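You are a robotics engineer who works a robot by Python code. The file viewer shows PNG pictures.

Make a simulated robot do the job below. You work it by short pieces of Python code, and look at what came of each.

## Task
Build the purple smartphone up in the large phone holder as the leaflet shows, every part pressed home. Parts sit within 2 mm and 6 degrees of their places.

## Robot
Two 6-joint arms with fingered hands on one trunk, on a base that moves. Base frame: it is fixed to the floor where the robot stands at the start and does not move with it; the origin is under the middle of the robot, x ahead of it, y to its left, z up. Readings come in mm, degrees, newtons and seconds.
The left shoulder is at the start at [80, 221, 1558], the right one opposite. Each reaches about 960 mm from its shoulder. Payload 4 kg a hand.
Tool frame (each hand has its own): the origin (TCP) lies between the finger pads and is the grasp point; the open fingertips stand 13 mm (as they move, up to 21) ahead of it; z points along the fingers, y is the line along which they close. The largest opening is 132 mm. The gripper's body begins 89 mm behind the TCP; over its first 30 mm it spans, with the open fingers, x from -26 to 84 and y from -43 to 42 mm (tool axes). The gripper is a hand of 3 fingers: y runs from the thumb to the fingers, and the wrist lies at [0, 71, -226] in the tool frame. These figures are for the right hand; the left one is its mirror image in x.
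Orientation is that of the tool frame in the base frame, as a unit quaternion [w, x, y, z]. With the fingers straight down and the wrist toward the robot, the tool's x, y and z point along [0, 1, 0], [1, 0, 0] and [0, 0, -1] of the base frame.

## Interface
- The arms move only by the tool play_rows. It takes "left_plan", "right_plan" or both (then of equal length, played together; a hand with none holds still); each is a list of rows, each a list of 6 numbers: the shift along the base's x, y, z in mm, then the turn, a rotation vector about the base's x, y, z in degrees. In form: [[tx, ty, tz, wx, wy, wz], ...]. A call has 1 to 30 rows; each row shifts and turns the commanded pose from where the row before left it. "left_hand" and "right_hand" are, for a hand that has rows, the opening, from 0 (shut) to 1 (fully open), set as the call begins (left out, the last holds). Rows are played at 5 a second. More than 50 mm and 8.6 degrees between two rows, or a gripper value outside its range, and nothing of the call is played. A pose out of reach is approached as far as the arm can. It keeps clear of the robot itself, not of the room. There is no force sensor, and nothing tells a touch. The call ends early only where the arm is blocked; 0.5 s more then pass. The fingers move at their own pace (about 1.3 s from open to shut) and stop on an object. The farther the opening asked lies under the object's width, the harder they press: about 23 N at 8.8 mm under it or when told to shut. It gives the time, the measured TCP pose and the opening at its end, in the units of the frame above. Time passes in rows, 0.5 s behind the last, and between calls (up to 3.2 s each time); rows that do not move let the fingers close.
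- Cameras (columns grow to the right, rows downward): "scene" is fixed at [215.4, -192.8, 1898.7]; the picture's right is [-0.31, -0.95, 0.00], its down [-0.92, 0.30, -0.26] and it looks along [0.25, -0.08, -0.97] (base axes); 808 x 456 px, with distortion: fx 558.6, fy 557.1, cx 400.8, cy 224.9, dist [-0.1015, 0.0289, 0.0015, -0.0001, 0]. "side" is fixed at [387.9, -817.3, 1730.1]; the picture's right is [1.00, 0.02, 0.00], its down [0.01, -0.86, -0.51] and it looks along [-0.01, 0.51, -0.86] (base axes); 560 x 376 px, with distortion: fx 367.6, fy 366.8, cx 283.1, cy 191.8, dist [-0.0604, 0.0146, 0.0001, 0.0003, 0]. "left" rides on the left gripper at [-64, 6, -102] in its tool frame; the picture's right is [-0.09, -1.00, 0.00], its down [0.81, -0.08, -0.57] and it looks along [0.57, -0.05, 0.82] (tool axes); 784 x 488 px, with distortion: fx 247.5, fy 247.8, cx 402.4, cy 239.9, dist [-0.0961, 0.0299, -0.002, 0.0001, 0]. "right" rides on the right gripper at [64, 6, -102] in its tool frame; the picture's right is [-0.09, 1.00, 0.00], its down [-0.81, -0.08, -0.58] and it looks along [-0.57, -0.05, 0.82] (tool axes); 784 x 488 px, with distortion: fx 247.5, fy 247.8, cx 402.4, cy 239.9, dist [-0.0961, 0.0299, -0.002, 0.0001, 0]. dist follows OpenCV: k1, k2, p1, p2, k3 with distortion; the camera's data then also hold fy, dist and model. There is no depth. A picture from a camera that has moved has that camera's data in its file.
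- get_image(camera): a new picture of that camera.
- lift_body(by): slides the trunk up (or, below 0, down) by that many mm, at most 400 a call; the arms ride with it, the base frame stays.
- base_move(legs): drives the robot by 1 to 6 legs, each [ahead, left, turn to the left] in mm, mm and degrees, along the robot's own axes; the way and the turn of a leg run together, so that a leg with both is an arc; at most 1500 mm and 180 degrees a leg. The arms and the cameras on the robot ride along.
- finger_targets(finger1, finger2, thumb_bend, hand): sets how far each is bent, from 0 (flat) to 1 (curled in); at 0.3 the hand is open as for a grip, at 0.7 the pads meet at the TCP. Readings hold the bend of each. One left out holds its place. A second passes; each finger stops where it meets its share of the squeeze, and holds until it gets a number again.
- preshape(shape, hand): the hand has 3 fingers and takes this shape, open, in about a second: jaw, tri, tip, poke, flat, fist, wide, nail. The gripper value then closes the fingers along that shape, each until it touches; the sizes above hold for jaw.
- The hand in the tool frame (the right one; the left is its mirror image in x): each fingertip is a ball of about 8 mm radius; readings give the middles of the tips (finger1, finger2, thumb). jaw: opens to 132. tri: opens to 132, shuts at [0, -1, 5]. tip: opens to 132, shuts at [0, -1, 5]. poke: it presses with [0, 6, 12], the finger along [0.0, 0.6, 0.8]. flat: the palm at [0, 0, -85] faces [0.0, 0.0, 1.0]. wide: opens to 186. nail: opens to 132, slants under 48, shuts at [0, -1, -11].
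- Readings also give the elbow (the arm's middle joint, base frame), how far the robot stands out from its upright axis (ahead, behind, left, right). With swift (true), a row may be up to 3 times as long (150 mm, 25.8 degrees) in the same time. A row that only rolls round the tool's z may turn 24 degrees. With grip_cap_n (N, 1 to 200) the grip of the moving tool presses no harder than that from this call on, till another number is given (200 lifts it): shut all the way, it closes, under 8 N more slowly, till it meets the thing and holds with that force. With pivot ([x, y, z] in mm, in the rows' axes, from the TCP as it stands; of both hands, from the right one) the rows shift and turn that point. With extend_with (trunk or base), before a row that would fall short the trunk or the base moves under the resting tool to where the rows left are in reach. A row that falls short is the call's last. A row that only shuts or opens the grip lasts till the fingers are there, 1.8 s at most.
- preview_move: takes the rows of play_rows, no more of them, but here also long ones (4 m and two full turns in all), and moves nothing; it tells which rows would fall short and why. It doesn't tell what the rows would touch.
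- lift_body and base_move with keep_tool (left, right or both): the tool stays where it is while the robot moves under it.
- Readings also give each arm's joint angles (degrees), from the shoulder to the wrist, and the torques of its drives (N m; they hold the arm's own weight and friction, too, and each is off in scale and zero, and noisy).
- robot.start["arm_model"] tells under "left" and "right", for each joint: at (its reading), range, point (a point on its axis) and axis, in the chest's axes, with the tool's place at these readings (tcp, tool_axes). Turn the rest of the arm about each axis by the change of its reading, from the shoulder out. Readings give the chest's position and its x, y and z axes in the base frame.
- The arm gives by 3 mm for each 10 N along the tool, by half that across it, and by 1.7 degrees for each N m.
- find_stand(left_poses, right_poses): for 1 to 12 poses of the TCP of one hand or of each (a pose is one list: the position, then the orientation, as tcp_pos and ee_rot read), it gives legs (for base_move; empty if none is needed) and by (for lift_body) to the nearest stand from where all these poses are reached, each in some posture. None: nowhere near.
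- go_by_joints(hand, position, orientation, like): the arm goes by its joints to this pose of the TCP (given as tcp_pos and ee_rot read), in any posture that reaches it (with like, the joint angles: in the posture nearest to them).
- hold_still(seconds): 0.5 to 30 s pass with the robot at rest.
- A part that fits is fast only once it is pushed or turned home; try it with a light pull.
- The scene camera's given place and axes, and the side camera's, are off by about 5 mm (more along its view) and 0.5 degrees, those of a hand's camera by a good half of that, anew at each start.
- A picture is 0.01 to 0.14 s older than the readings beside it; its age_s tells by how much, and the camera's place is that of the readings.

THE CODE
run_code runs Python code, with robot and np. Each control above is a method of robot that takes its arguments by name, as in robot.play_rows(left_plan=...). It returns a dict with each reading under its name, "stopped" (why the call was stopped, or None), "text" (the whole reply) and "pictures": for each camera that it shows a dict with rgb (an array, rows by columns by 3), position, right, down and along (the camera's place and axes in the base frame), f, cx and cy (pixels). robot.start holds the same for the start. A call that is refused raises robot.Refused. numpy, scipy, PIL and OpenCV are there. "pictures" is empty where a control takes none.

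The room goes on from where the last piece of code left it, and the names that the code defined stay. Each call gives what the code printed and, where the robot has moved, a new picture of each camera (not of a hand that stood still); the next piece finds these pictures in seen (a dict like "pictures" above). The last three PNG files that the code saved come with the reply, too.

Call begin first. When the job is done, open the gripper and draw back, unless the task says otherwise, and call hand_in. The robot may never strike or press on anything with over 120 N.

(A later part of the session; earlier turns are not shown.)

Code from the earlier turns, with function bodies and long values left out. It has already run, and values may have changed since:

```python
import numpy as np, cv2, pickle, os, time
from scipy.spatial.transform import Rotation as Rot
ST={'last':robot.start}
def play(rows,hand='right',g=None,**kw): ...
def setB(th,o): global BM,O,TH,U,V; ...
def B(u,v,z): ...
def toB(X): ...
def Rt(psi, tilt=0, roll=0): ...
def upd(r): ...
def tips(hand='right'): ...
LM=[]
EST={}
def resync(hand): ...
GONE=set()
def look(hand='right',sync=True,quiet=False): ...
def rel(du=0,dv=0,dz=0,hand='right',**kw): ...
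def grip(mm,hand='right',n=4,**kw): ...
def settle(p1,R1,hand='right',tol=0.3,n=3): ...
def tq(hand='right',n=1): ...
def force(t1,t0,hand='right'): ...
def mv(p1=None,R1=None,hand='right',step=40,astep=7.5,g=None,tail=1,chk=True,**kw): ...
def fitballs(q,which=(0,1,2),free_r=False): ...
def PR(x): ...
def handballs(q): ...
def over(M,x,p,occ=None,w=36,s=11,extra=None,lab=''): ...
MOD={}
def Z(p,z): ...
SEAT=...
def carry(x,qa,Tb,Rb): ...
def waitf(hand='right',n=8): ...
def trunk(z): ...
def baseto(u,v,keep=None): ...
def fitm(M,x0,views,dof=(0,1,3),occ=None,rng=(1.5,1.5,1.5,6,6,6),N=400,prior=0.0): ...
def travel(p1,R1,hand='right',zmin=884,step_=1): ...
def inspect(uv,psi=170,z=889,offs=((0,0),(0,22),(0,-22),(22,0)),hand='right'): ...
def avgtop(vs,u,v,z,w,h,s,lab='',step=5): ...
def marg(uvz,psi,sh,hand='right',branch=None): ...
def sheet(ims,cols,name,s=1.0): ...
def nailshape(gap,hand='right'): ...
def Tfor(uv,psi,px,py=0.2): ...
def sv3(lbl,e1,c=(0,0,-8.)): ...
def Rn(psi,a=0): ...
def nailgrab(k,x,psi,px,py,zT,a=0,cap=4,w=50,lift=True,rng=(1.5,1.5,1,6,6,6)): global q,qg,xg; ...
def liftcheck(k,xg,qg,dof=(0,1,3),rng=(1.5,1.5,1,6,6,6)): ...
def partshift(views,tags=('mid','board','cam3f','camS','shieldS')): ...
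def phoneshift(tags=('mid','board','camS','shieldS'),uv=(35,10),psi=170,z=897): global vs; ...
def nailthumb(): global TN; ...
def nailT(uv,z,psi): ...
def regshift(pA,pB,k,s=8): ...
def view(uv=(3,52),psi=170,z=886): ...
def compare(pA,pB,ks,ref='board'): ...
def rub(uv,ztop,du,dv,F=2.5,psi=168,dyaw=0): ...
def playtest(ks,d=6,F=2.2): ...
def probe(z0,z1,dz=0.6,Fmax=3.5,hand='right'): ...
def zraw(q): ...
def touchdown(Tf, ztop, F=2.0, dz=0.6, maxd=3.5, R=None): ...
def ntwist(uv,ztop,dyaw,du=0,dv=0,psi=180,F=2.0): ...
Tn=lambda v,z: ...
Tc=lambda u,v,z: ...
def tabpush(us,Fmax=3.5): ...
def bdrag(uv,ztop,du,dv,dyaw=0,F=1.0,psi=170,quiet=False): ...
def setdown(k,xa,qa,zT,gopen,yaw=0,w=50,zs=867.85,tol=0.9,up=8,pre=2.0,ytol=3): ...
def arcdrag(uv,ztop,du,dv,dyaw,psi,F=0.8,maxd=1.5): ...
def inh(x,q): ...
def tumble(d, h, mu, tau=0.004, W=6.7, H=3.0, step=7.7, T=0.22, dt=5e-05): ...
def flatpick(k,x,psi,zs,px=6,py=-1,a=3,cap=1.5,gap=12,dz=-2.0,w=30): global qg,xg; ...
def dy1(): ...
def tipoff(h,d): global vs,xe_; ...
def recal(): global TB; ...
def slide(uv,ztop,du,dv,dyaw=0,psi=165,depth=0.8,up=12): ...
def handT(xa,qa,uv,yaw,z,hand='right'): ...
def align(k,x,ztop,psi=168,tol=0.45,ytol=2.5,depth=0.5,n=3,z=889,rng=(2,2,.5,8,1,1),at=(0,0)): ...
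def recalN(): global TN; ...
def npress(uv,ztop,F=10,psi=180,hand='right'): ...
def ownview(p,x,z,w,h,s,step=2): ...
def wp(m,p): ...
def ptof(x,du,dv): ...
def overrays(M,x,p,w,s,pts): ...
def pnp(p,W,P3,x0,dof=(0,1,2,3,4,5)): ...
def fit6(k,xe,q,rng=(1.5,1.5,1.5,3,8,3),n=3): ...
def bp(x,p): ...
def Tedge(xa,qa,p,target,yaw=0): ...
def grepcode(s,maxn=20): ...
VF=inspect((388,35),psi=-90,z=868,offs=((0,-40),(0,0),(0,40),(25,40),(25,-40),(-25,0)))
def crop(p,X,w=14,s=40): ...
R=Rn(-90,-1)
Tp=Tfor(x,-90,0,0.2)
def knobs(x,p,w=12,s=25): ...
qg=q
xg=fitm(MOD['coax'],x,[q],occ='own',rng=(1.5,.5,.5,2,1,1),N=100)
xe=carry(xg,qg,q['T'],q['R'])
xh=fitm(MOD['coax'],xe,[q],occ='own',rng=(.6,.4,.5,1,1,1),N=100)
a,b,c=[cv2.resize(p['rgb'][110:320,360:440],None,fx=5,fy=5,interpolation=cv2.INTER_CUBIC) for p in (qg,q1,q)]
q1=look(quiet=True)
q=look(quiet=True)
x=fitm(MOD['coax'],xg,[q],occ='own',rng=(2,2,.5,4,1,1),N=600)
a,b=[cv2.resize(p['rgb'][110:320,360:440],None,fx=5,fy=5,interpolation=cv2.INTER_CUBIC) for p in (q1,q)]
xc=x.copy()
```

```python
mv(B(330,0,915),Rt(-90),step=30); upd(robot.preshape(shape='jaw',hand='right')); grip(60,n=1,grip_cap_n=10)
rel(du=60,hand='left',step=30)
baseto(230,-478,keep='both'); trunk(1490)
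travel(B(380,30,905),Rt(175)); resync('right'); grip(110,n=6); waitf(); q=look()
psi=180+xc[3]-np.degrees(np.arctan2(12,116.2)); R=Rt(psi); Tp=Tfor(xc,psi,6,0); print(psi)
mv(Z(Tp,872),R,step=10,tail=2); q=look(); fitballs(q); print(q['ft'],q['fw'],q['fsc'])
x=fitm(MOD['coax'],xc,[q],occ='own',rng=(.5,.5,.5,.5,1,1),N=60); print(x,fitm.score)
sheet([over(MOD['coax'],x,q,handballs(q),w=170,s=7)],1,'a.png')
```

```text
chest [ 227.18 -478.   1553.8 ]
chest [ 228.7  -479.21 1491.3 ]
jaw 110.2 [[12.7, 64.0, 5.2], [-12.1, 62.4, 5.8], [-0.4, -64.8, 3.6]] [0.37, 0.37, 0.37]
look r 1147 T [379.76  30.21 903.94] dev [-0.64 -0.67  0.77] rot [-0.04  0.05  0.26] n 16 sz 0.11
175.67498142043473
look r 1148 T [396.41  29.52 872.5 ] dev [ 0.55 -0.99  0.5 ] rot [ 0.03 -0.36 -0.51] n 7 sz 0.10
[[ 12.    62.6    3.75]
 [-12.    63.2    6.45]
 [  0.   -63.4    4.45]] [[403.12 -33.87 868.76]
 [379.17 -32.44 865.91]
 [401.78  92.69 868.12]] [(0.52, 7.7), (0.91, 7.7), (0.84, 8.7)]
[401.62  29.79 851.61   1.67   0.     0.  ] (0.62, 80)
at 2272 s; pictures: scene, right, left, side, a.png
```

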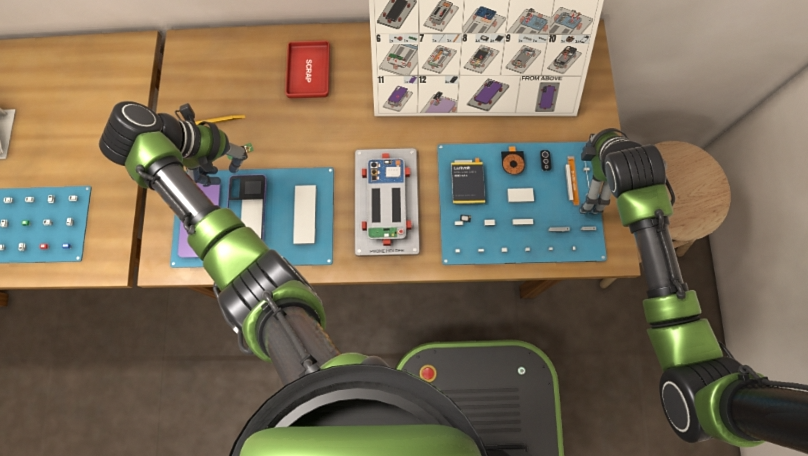

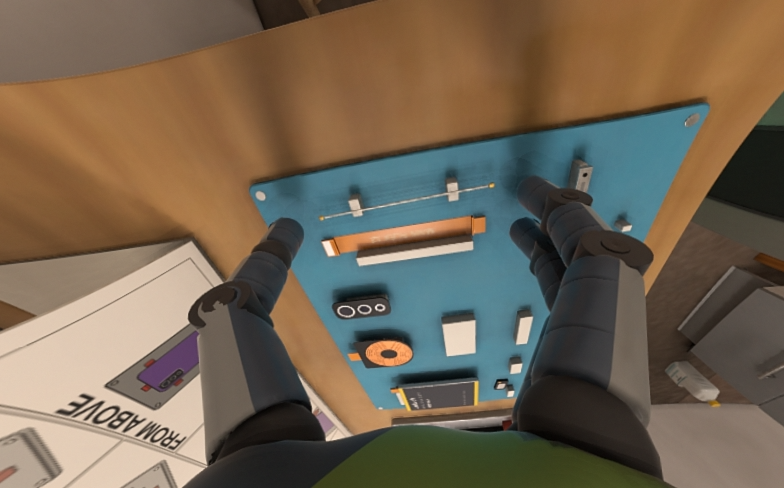

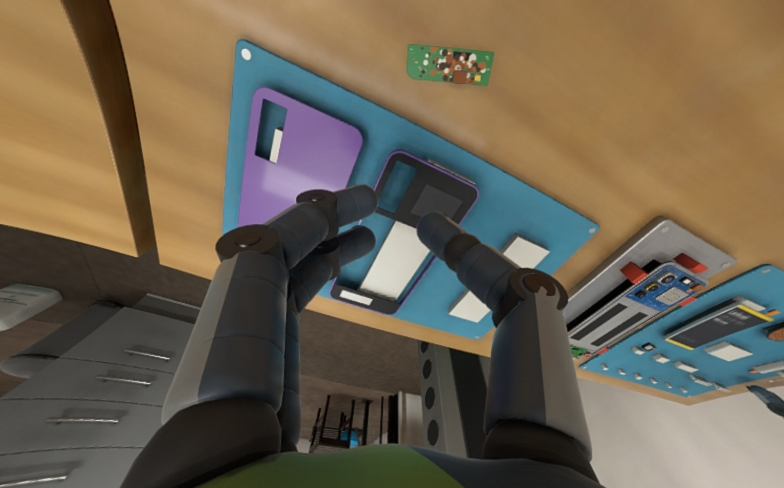

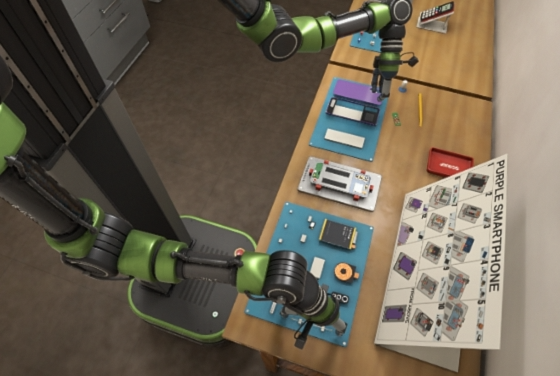

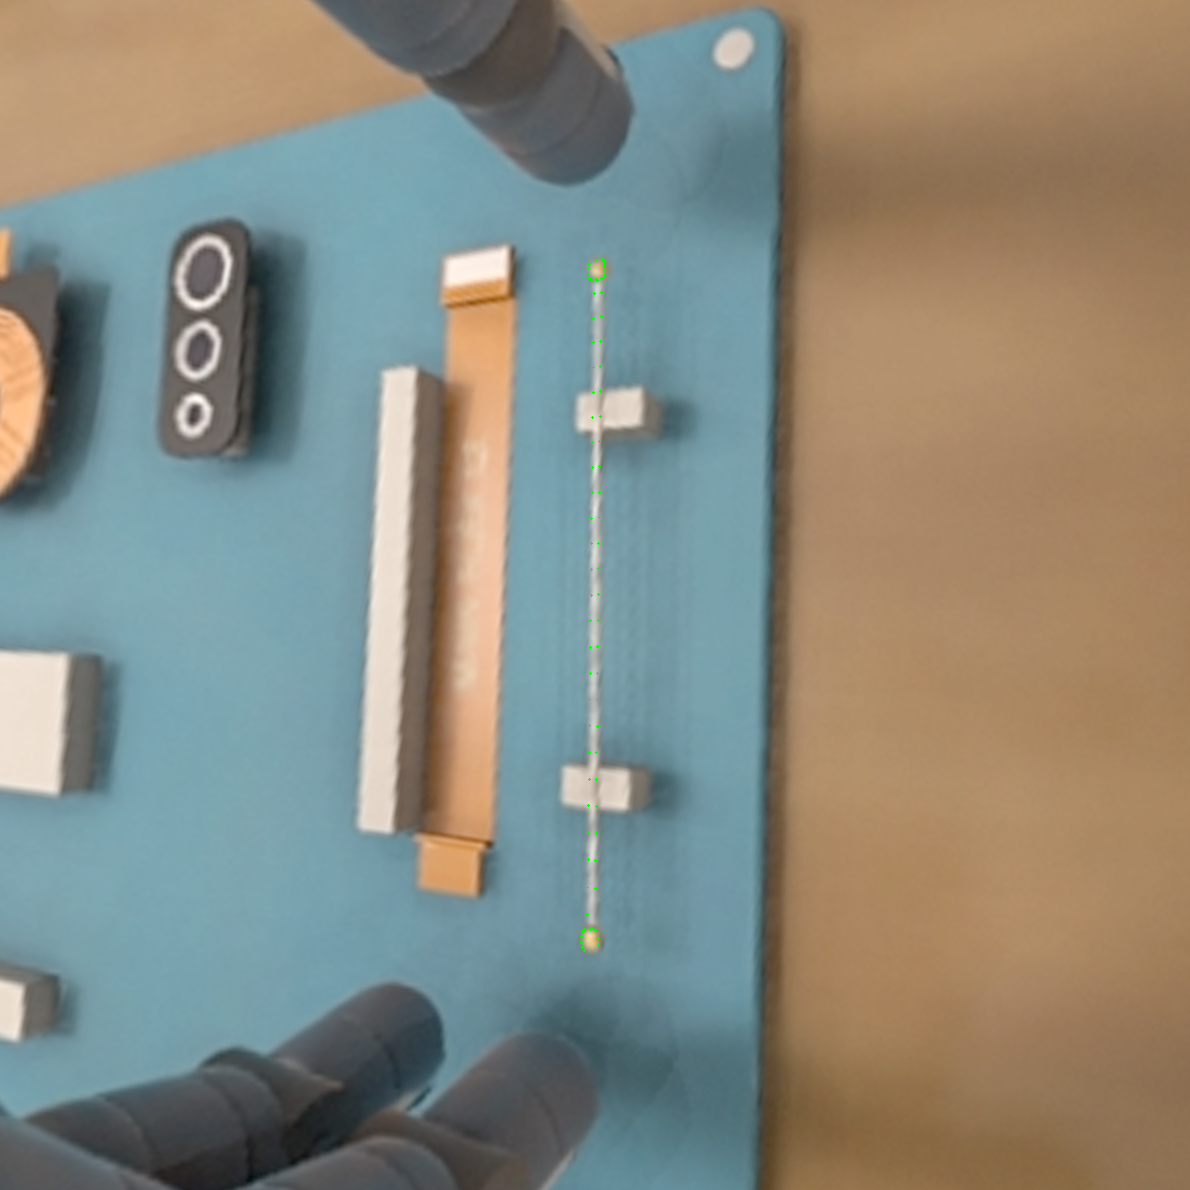

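```python
grip(104,n=4); tips()
psi=180+x[3]-np.degrees(np.arctan2(12,115.5)); R=Rt(psi); Tp=Tfor(x,psi,6,-0.5)
mv(Z(Tp,861),R,step=5,tail=2); q=look(); q=settle(Z(Tp,859.5),R,tol=0.3,n=3); t0=tq()
for z_ in (858.5,857.7):
    mv(Z(Tp,z_),R,step=1,tail=2); q=look(); print(z_,force(tq(),t0))
fitballs(q); print(q['ft'],q['fw'],q['fsc'])
x=fitm(MOD['coax'],x,[q],occ='own',rng=(.5,.5,.5,.5,1,1),N=60); print(x,fitm.score)
def ends(x,q):
    out=[]
    for i,v_ in ((2,49.4),(0,-49.4)):
        t=np.array([(12,0,0),(0,0,0),(0,0,0)][i],float); t[1]=(q['ft'][i][1]+q['tips'][i][1])/2; t[2]=(5.3,0,4.1)[i]
        out.append(np.round(PR(x).T@(q['T']+q['R']@t-bp(x,(0,v_,1.1))),2))
    return out
print(ends(x,q))
sheet([crop(q,toB(bp(x,(0,v_,1.1))),36,20) for v_ in (52,-52)],2,'a.png')
```

```text
jaw 103.5 [[12.5, 59.3, 5.4], [-12.8, 60.5, 5.4], [-0.4, -61.5, 3.9]] [0.38, 0.39, 0.39]
look r 1149 T [395.47  30.21 860.61] dev [-0.13  0.46 -0.39] rot [-0.04  0.03 -0.09] n 6 sz 0.09
settle r 1150 T [395.5   29.84 859.32] err [-0.1   0.1  -0.18] rot [-0.11  0.08  0.44] n 6 it 0
look r 1151 T [395.79  29.78 859.07] dev [0.19 0.04 0.57] rot [ 0.43 -0.09 -0.12] n 6 sz 0.09
858.5 [ 0.04 -1.53  2.27]
look r 1152 T [396.12  29.43 857.34] dev [ 0.53 -0.31 -0.36] rot [-0.21 -0.13 -0.12] n 6 sz 0.09
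857.7 [ 0.03 -0.74  1.63]
[[ 12.   59.4   3.4]
 [-12.   60.4   6.9]
 [  0.  -61.    4.4]] [[403.56 -30.73 854.18]
 [379.57 -29.91 850.62]
 [400.79  90.23 852.73]] [(0.7, 7.7), (0.78, 7.7), (0.64, 8.7)]
[401.66  29.77 851.61   1.58   0.     0.  ] (0.66, 80)
[array([ 0.82, 11.31,  0.32]), array([  0.24, -11.08,  -0.44])]
at 2276 s; pictures: scene, right, side, a.png
```

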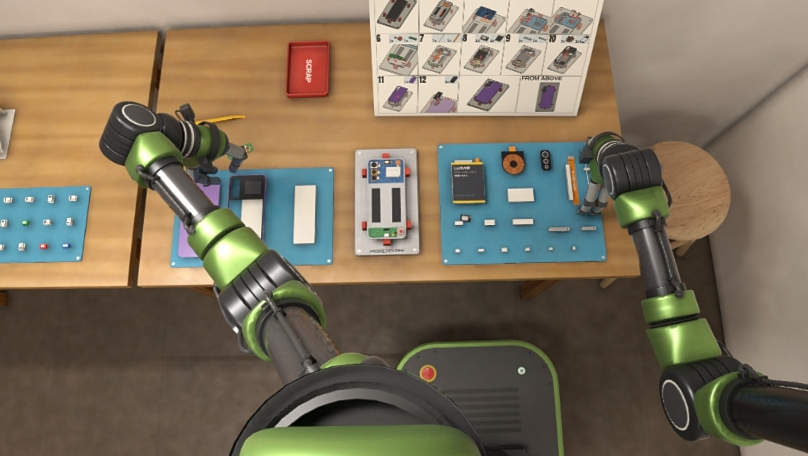

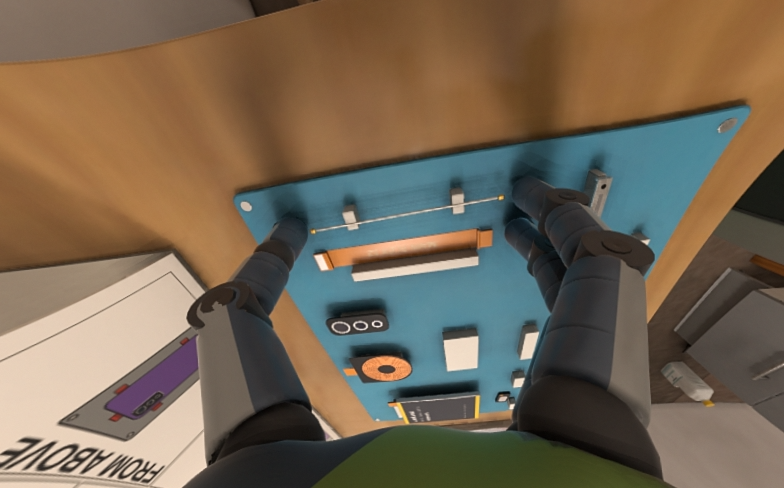

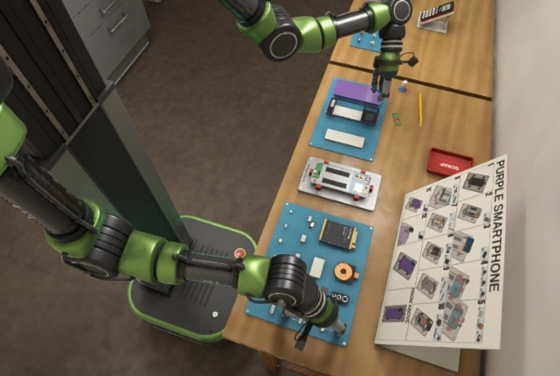

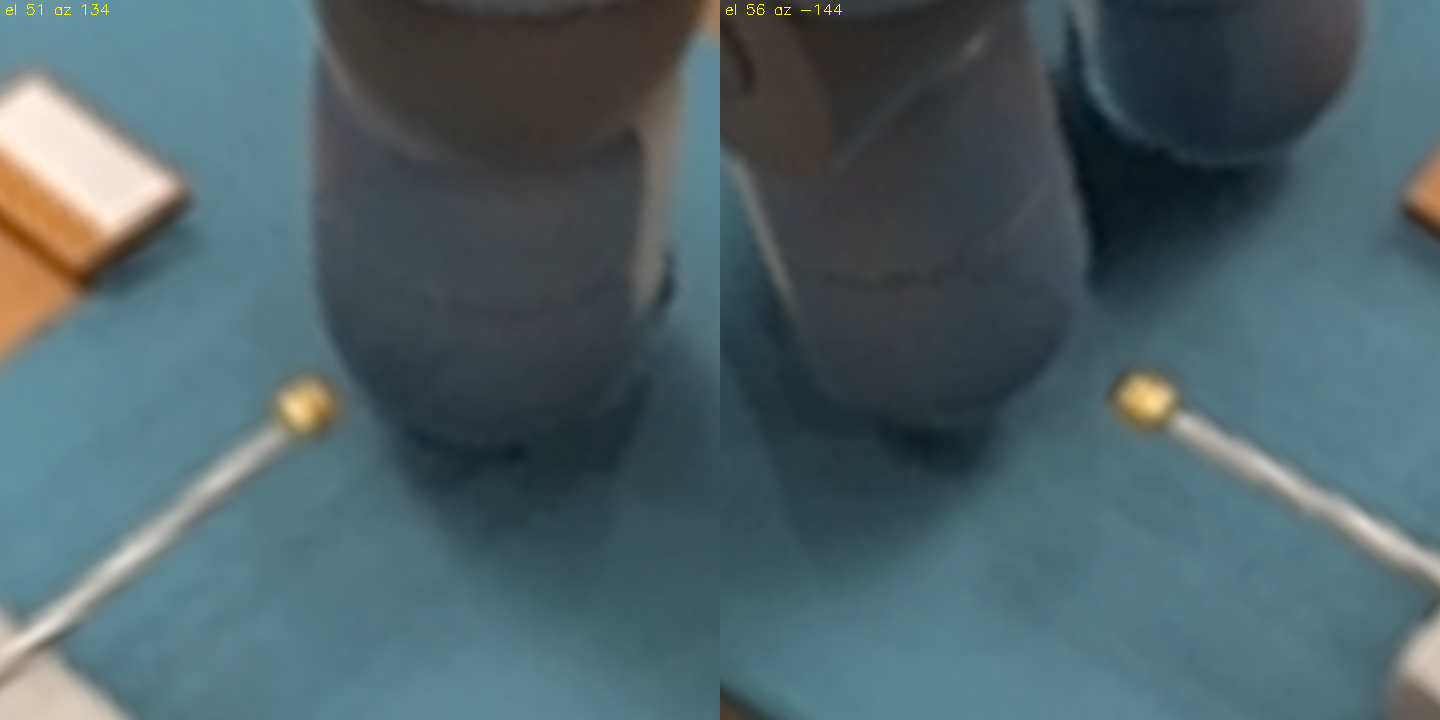

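```python
for i in range(6):
    e=ends(x,q); lat=np.array([e[0][0]-0.27,e[1][0]+0.35]); dz=857.6-q['T'][2]; print(lat,q['T'][2])
    if np.abs(lat).max()<0.35 and abs(dz)<0.35: break
    T,R=EST['right']; dyaw=np.degrees((lat[0]-lat[1])/116); mv(T-U*lat.mean()+[0,0,dz],Rot.from_euler('z',dyaw if abs(dyaw)>0.15 else 0,degrees=True).as_matrix()@R,step=2,tail=2); q=look(quiet=True); fitballs(q); x=fitm(MOD['coax'],x,[q],occ='own',rng=(.3,.3,.5,.3,1,1),N=30)
grip(0,n=8,grip_cap_n=1); waitf(); q=look(sync=False); qg=q; xg=fitm(MOD['coax'],x,[q],occ='own',rng=(.5,1,.5,.5,1,1),N=60); fitballs(q); print(xg,fitm.score,ends(xg,q))
rel(dz=3,step=1.5,tail=1); q1=look(quiet=True); tips()
play([[0]*6]*15); q=look(quiet=True); tips()
for p in (q1,q):
    xe=carry(xg,qg,p['T'],p['R']); xh=fitm(MOD['coax'],xe,[p],occ='own',rng=(.6,.4,.5,1,1,1),N=60); print(xe[:4],xh[:4],fitm.score)
sheet([cv2.resize(p['rgb'][170:260,280:550],None,fx=5,fy=5,interpolation=cv2.INTER_CUBIC) for p in (qg,q1,q)],1,'a.png')
```

```text
[0.55 0.59] 857.3401304248889
[-0.32 -0.34] 857.7803224880943
jaw 70.2 [[12.3, 55.8, 5.3], [-11.7, 7.0, 4.7], [-0.5, -57.0, 4.5]] [0.41, 0.7, 0.42]
look r 1154 T [395.2   29.23 857.91] dev [-0.01 -0.03  0.13] rot [ 0.01  0.01 -0.01] n 6 sz 0.09
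[401.39  28.89 851.61   1.94   0.     0.  ] (0.69, 66) [array([0.11, 7.95, 0.95]), array([-0.37, -6.79,  0.07])]
jaw 70.5 [[12.3, 55.8, 5.3], [-12.4, 8.0, 4.4], [-0.5, -57.0, 4.5]] [0.41, 0.7, 0.42]
jaw 70.5 [[12.3, 55.8, 5.3], [-12.4, 8.0, 4.4], [-0.5, -57.0, 4.5]] [0.41, 0.7, 0.42]
[401.5   28.89 854.03   1.94] [401.52  29.01 854.03   1.95] (0.68, 66)
[401.52  28.84 853.98   1.94] [401.54  28.95 853.98   1.96] (0.67, 66)
at 2286 s; pictures: scene, right, side, a.png
```

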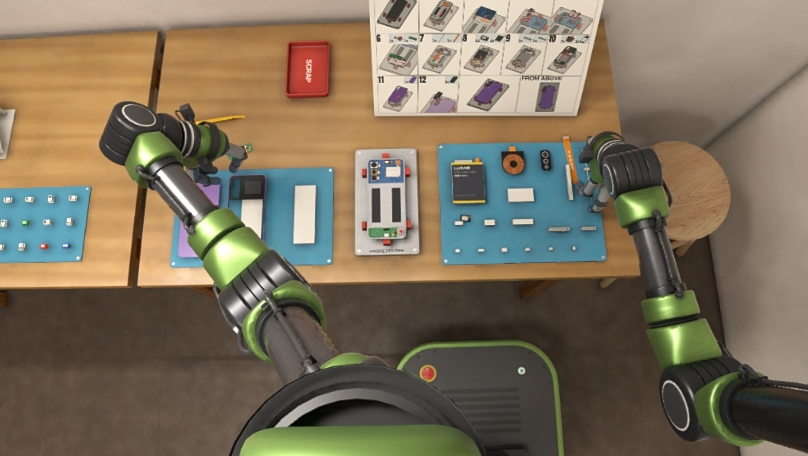

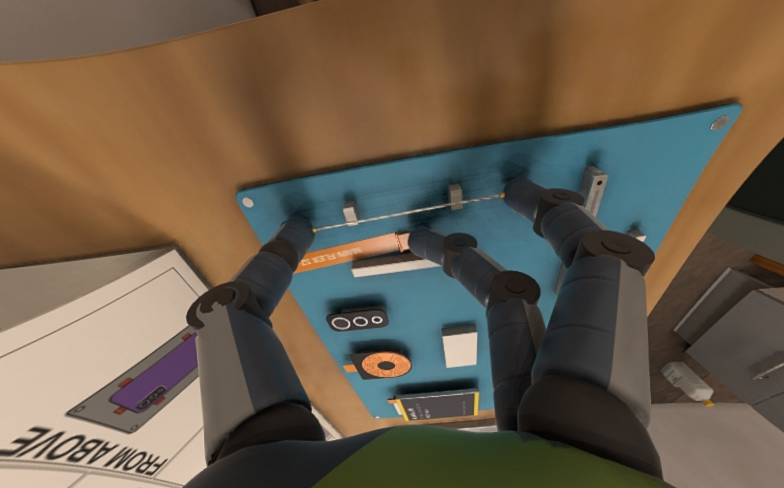

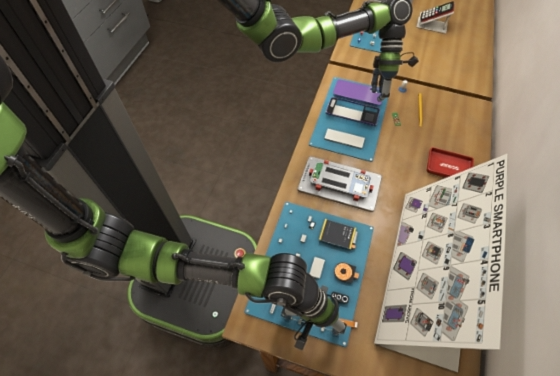

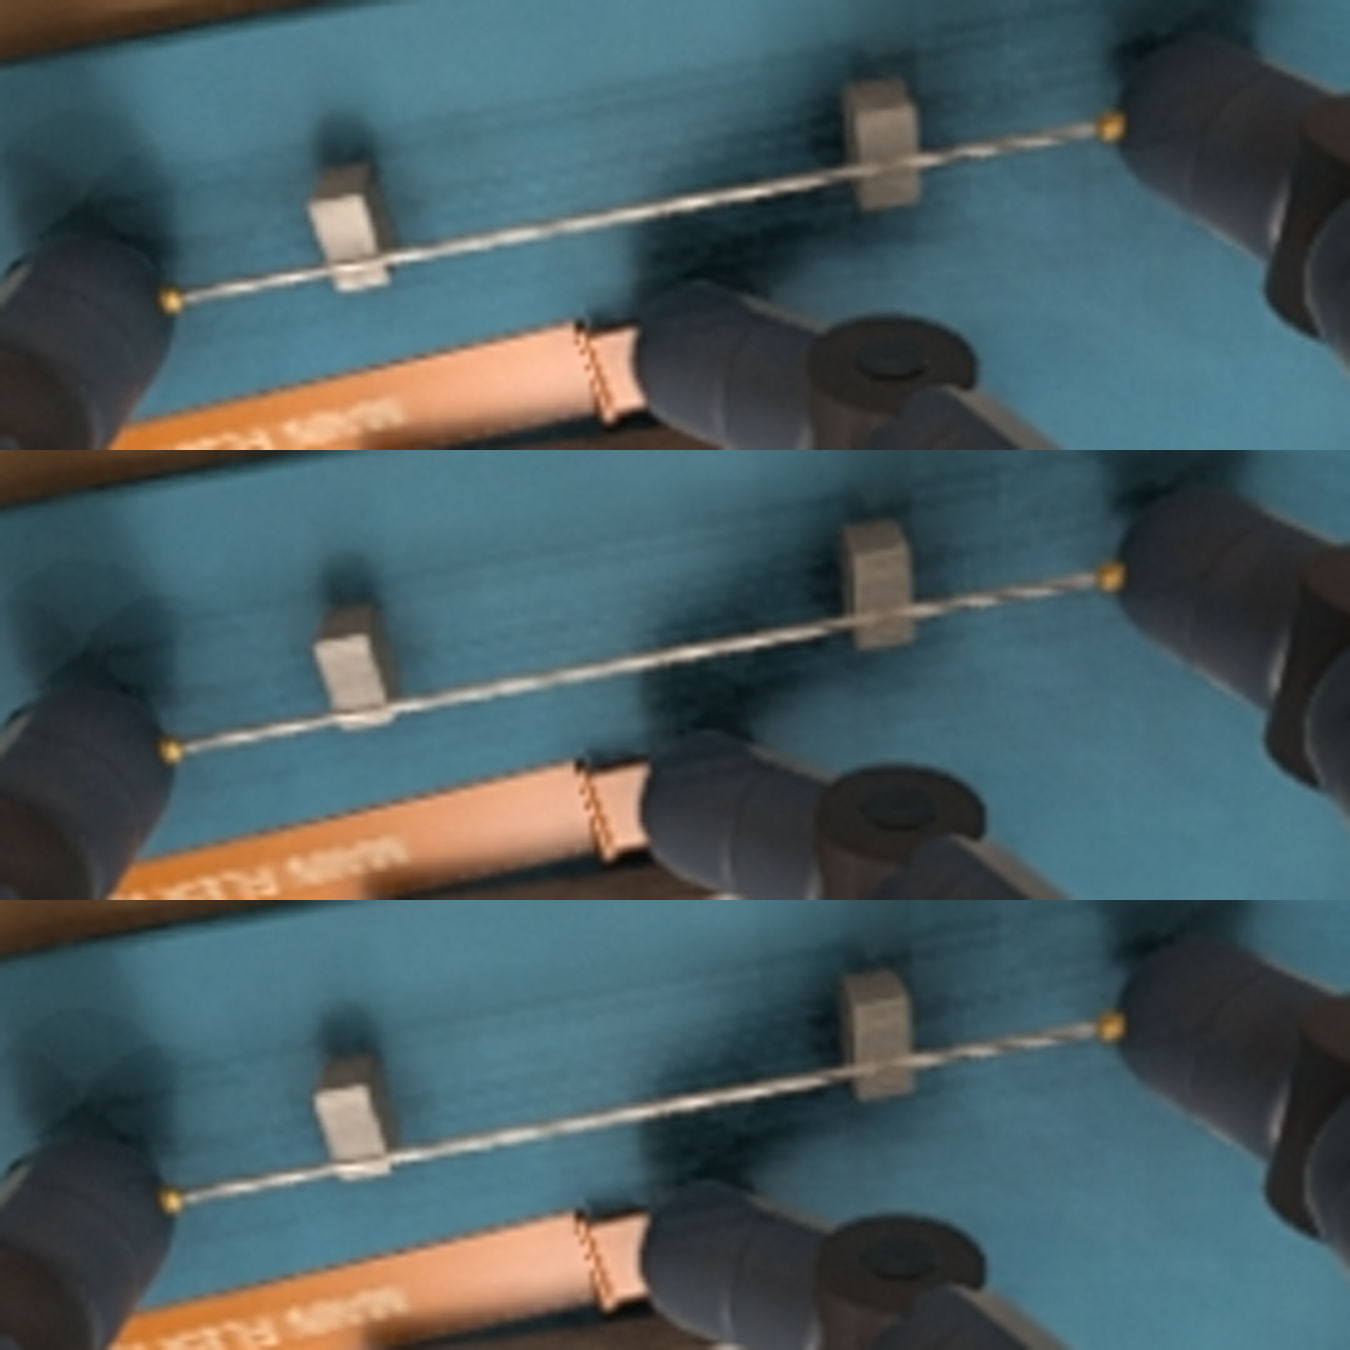

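```python
GONE|={'coax','flex'}; print(set(l['tag'] for l in LM) if isinstance(LM,list) else LM.keys())
xa,qa=xh.copy(),q
SEAT['coax']=np.array([-33.1,-14.9,867.85,0,0,0])
rel(dz=8,step=4,tail=0); rel(dz=28,step=10,tail=0)
T1,R1=handT(xa,qa,(-31.5,-14.9),0,897); R1=Rot.from_rotvec(U*np.radians(2.0)).as_matrix()@R1
mv(T1,R1,step=25,tail=2); q=look(); tips()
xe=carry(xa,qa,q['T'],q['R']); xh=fitm(MOD['coax'],xe,[q],occ='own',rng=(.6,.4,.5,1,1,1),N=60); print(xe,xh[:4],fitm.score)
print(MOD['cam2'][0]['z1'],MOD['cam2'][0]['P'].min(0)+SEAT['cam2'][:2],[(m['z1']) for m in MOD['cam2']])
sheet([over(MOD['coax'],xh,q,handballs(q),w=170,s=7,extra=SEAT['coax'])],1,'a.png')
```

```text
{'cam2', 'shield', 'flex', 'fcam', 'lens', 'bat', 'ear', 'vib', 'sub', 'shieldT', 'camS', 'earS', 'br1', 'cam1', 'spk', 'br2', 'mid', 'cam3f', 'coil', 'board', 'txt'}
look r 1157 T [-37.14 -12.86 896.2 ] dev [ 0.56  1.6  -0.8 ] rot [-0.12 -0.03  0.46] n 22 sz 0.08
jaw 0.1 [[12.8, 7.0, 4.7], [-11.9, 4.6, 4.7], [-0.9, -5.7, 3.3]] [0.7, 0.71, 0.7]
[-30.93 -13.05 889.9    0.46   1.88  -0.06] [-35.27 -13.28 889.9   -5.91] (0.25, 32)
3.4 [-27.18  47.19] [np.float64(3.4), np.float64(4.1), np.float64(1.0)]
at 2293 s; pictures: scene, right, side, a.png
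```

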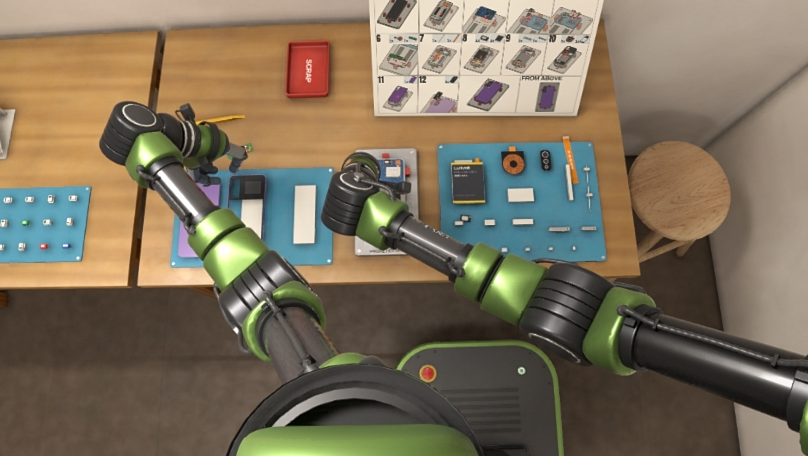

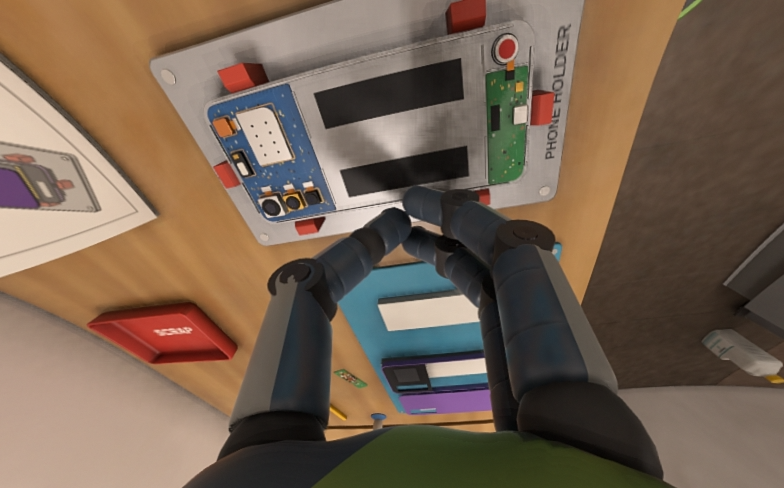

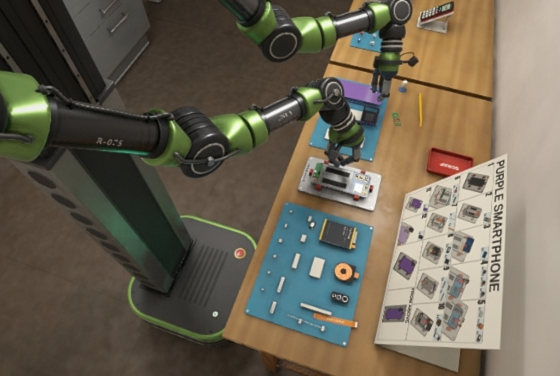

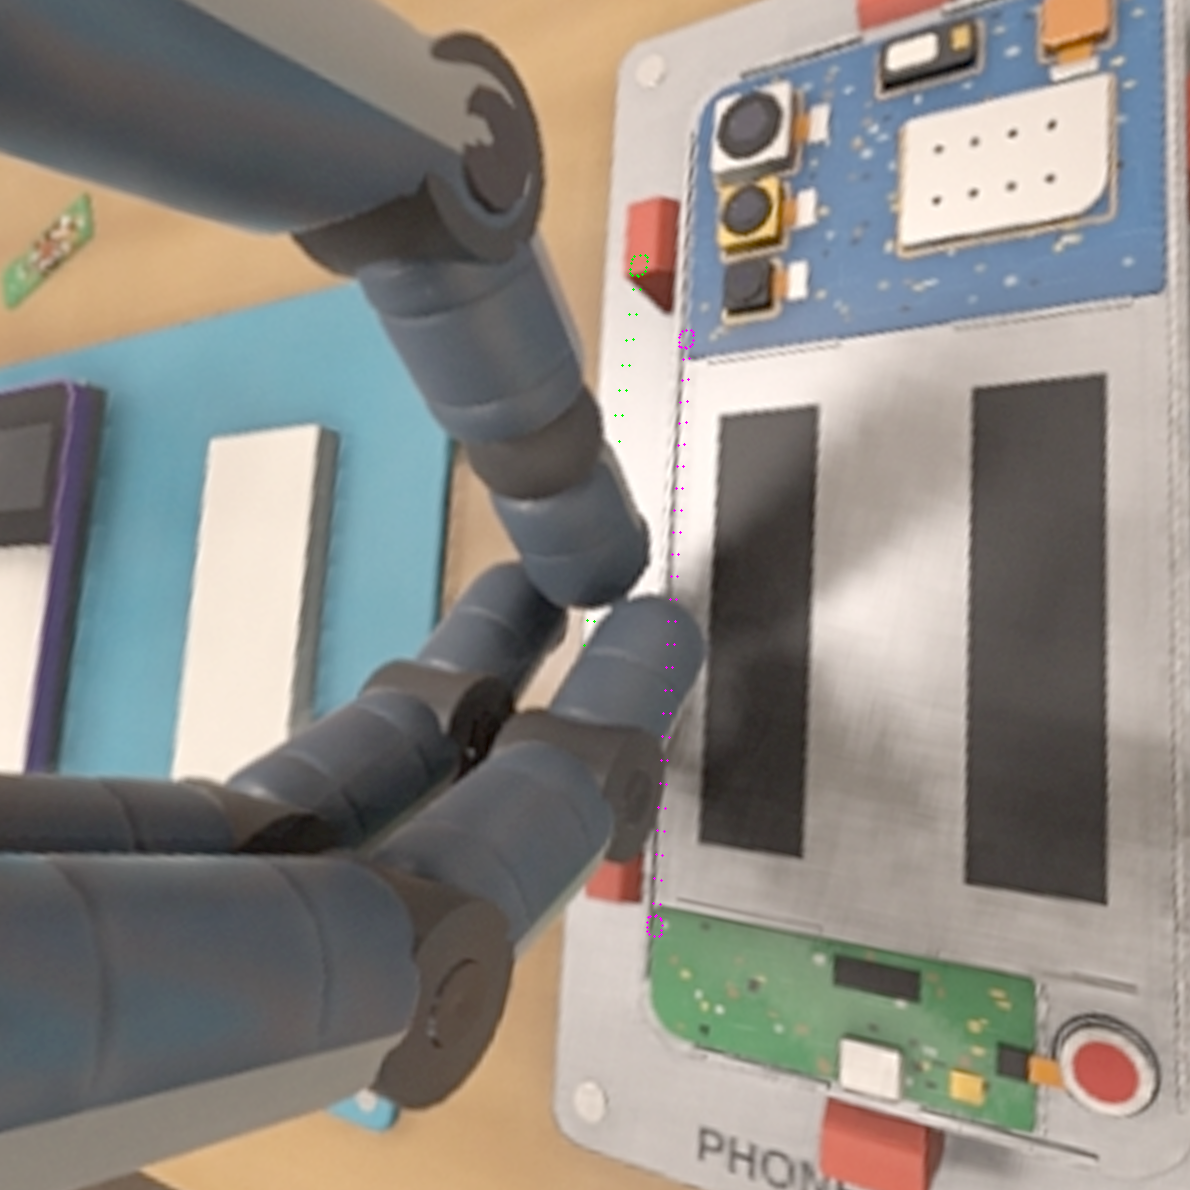

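```python
rel(dz=5,tail=0); grip(110,n=1,grip_cap_n=10)
mv(B(330,30,897),Rt(170),step=35,tail=1)
VC=inspect((400,30),psi=170,z=880,offs=((0,0),(-20,45)))
print([p['n'] for p in VC])
x=fitm(MOD['coax'],xg,VC,occ='own',rng=(4,4,.5,5,1,1),N=1500); print(x,fitm.score)
sheet([avgtop([VC[0]],390,45,852.7,80,150,7),avgtop([VC[1]],380,75,845,80,150,7)],2,'a.png')
```

```text
[10, 12]
[400.92  23.71 851.61  -2.53   0.     0.  ] (0.5, 122)
at 2299 s; pictures: scene, right, side, a.png
```

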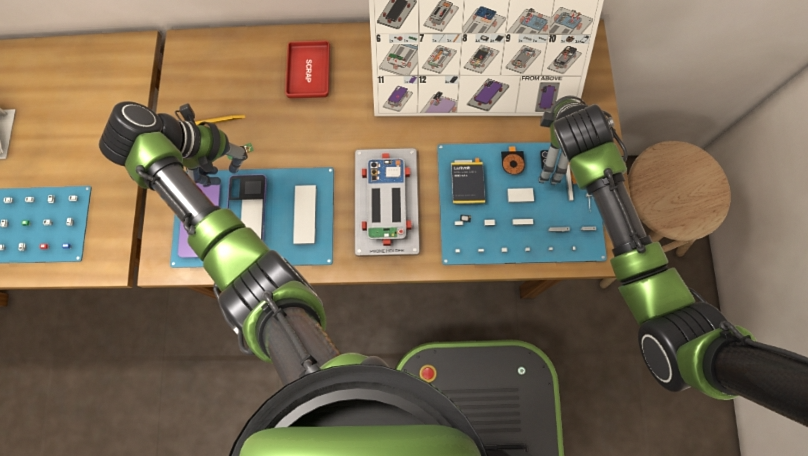

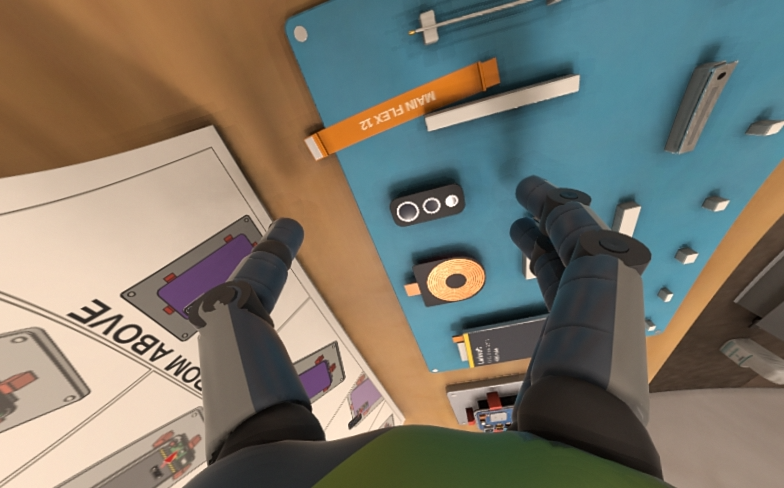

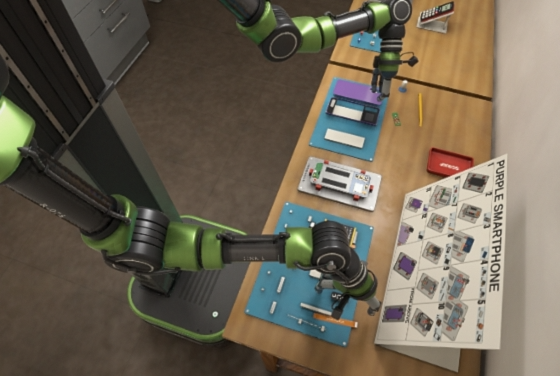

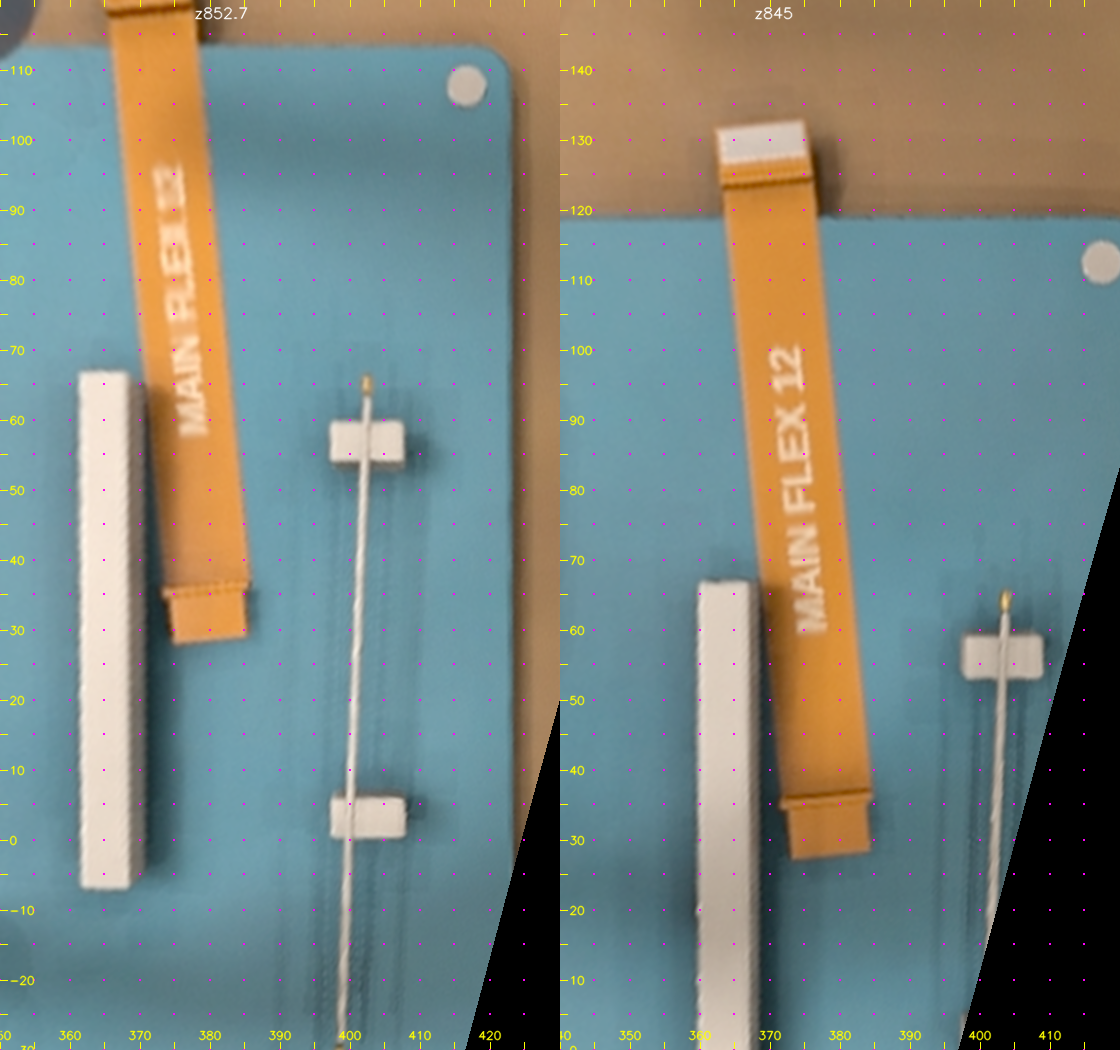

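```python
grip(40,n=1)
VK=inspect((402,65),psi=168,z=866,offs=((0,0),(-8,3),(6,-4),(12,5),(35,0),(55,0),(-30,-10)))
print([p['n'] for p in VK])
def zoomtop(vs_,u,v,z,w=8,h=12,s=45): return avgtop(vs_,u,v,z,w,h,s,step=1)
sheet([zoomtop([p],402.3,63.5,852.7) for p in VK]+[zoomtop(VK[:4],402.3,63.5,852.7)]+[zoomtop([p],402.5,76.5,852.7) for p in (VF[2],VF[3],VF[1],VF[5])],6,'a.png')
```

```text
STOPPED: stopped in row 4 (right hand): the arm was blocked; the commanded pose is now the measured one
!! stopped in row 4 (right hand): the arm was blocked; the commanded pose is now the measured one
Traceback (most recent call last):
  File "code231", line 2, in <module>
    VK=inspect((402,65),psi=168,z=866,offs=((0,0),(-8,3),(6,-4),(12,5),(35,0),(55,0),(-30,-10)))
  File "code88", line 7, in inspect
    mv(*camover(uv,psi,z,o,hand),hand,tail=2,step=25); out.append(look(hand,quiet=True))
    ~~^^^^^^^^^^^^^^^^^^^^^^^^^^^^^^^^^^^^^^^^^^^^^^^
  File "code64", line 24, in mv
    if r.get('stopped') or 'out of reach' in r['text']: resync(hand); raise Exception('move cut short: '+str(r.get('stopped')))
                                                                      ^^^^^^^^^^^^^^^^^^^^^^^^^^^^^^^^^^^^^^^^^^^^^^^^^^^^^^^^^
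Exception: move cut short: stopped in row 4 (right hand): the arm was blocked; the commanded pose is now the measured one
at 2307 s; pictures: scene, right, side
```

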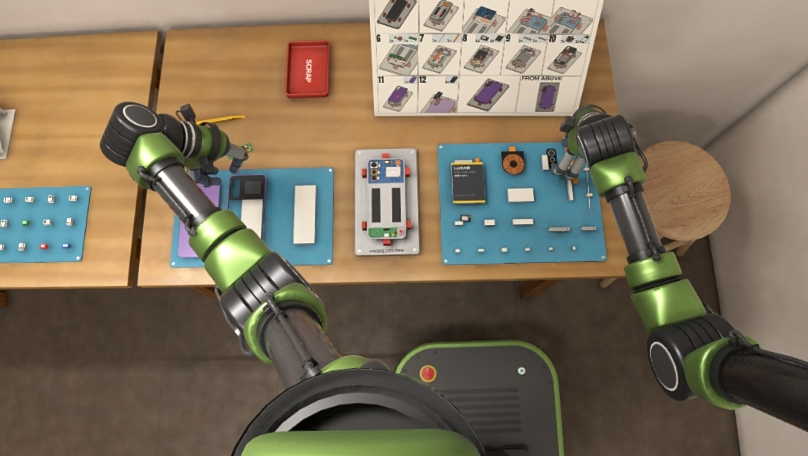

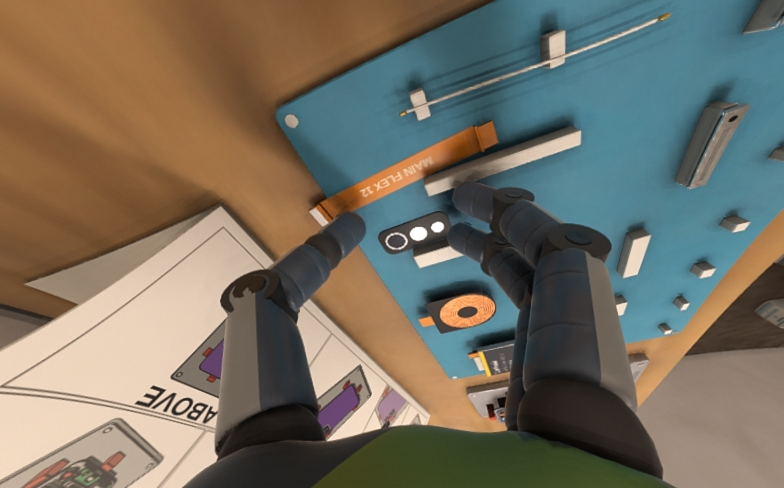

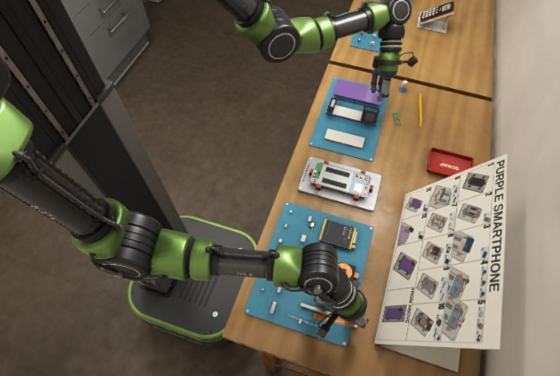

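```python
print(ST['last']['text'][:600] if 'text' in ST['last'] else '')
q=look(); tips()
rel(du=-3,dz=20,step=8); nailshape(20); GONE.add('lens')
VL=inspect((340,75),psi=168,z=872,offs=((0,0),))
VK=inspect((402,65),psi=168,z=862,offs=((0,0),(-8,3),(6,-4),(12,5),(35,0),(50,0),(-30,-10)))
print([p['n'] for p in VK])
def zoomtop(vs_,u,v,z,w=7,h=10,s=45): return avgtop(vs_,u,v,z,w,h,s,step=1)
sheet([zoomtop([p],402.3,63.5,852.7) for p in VK]+[zoomtop(VK[:4],402.3,63.5,852.7)]+[zoomtop([p],402.5,76.5,852.7) for p in (VF[2],VF[3],VF[1],VF[5])],6,'a.png')
sheet([avgtop(VL,335,77,846,90,90,9)],1,'b.png')
```

```text
time: 2306.9
left_tcp_pos: [666.0, 20.3, 929.5]
left_ee_rot: [-0.002, -0.028, 1.0, -0.002]
left_finger_gap: 19.4
left_shape: jaw
left_bend: [0.64, 0.64, 0.64]
left_fingertips: [[-11.3, 18.5, 4.5], [11.5, 17.7, 5.8], [0.0, -18.7, 4.2]]
left_joint angles: [41.8, 29.3, 0.0, 62.6, 38.5, -105.5, 74.1]
left_joint torques: [0.17, 19.65, 0.22, 8.14, 0.26, 0.13, -0.23]
left_elbow: [350.3, -53.4, 1183.4]
right_tcp_pos: [518.9, -620.9, 864.8]
right_ee_rot: [0.029, -0.476, 0.878, 0.021]
right_finger_gap: 42.1
right_shape: jaw
right_bend: [0.56, 0.57, 0.58]
right_fingertips: [[12.5, 31.1, 6.9], [-11.8, 29.
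look r 1164 T [355.59  81.93 865.1 ] dev [-0.59 -0.54  0.32] rot [0.05 0.08 0.02] n 7 sz 0.16
jaw 42.1 [[12.5, 31.1, 6.9], [-11.8, 29.1, 5.9], [0.4, -30.3, 3.9]] [0.56, 0.57, 0.58]
nail 20.6 [[12.8, 18.3, -10.9], [-12.0, 17.4, -10.5], [0.0, -18.9, -12.0]] [0.7, 0.69, 0.48]
[8, 8, 7, 7, 7, 4, 7]
at 2321 s; pictures: scene, right, left, side, a.png, b.png
```

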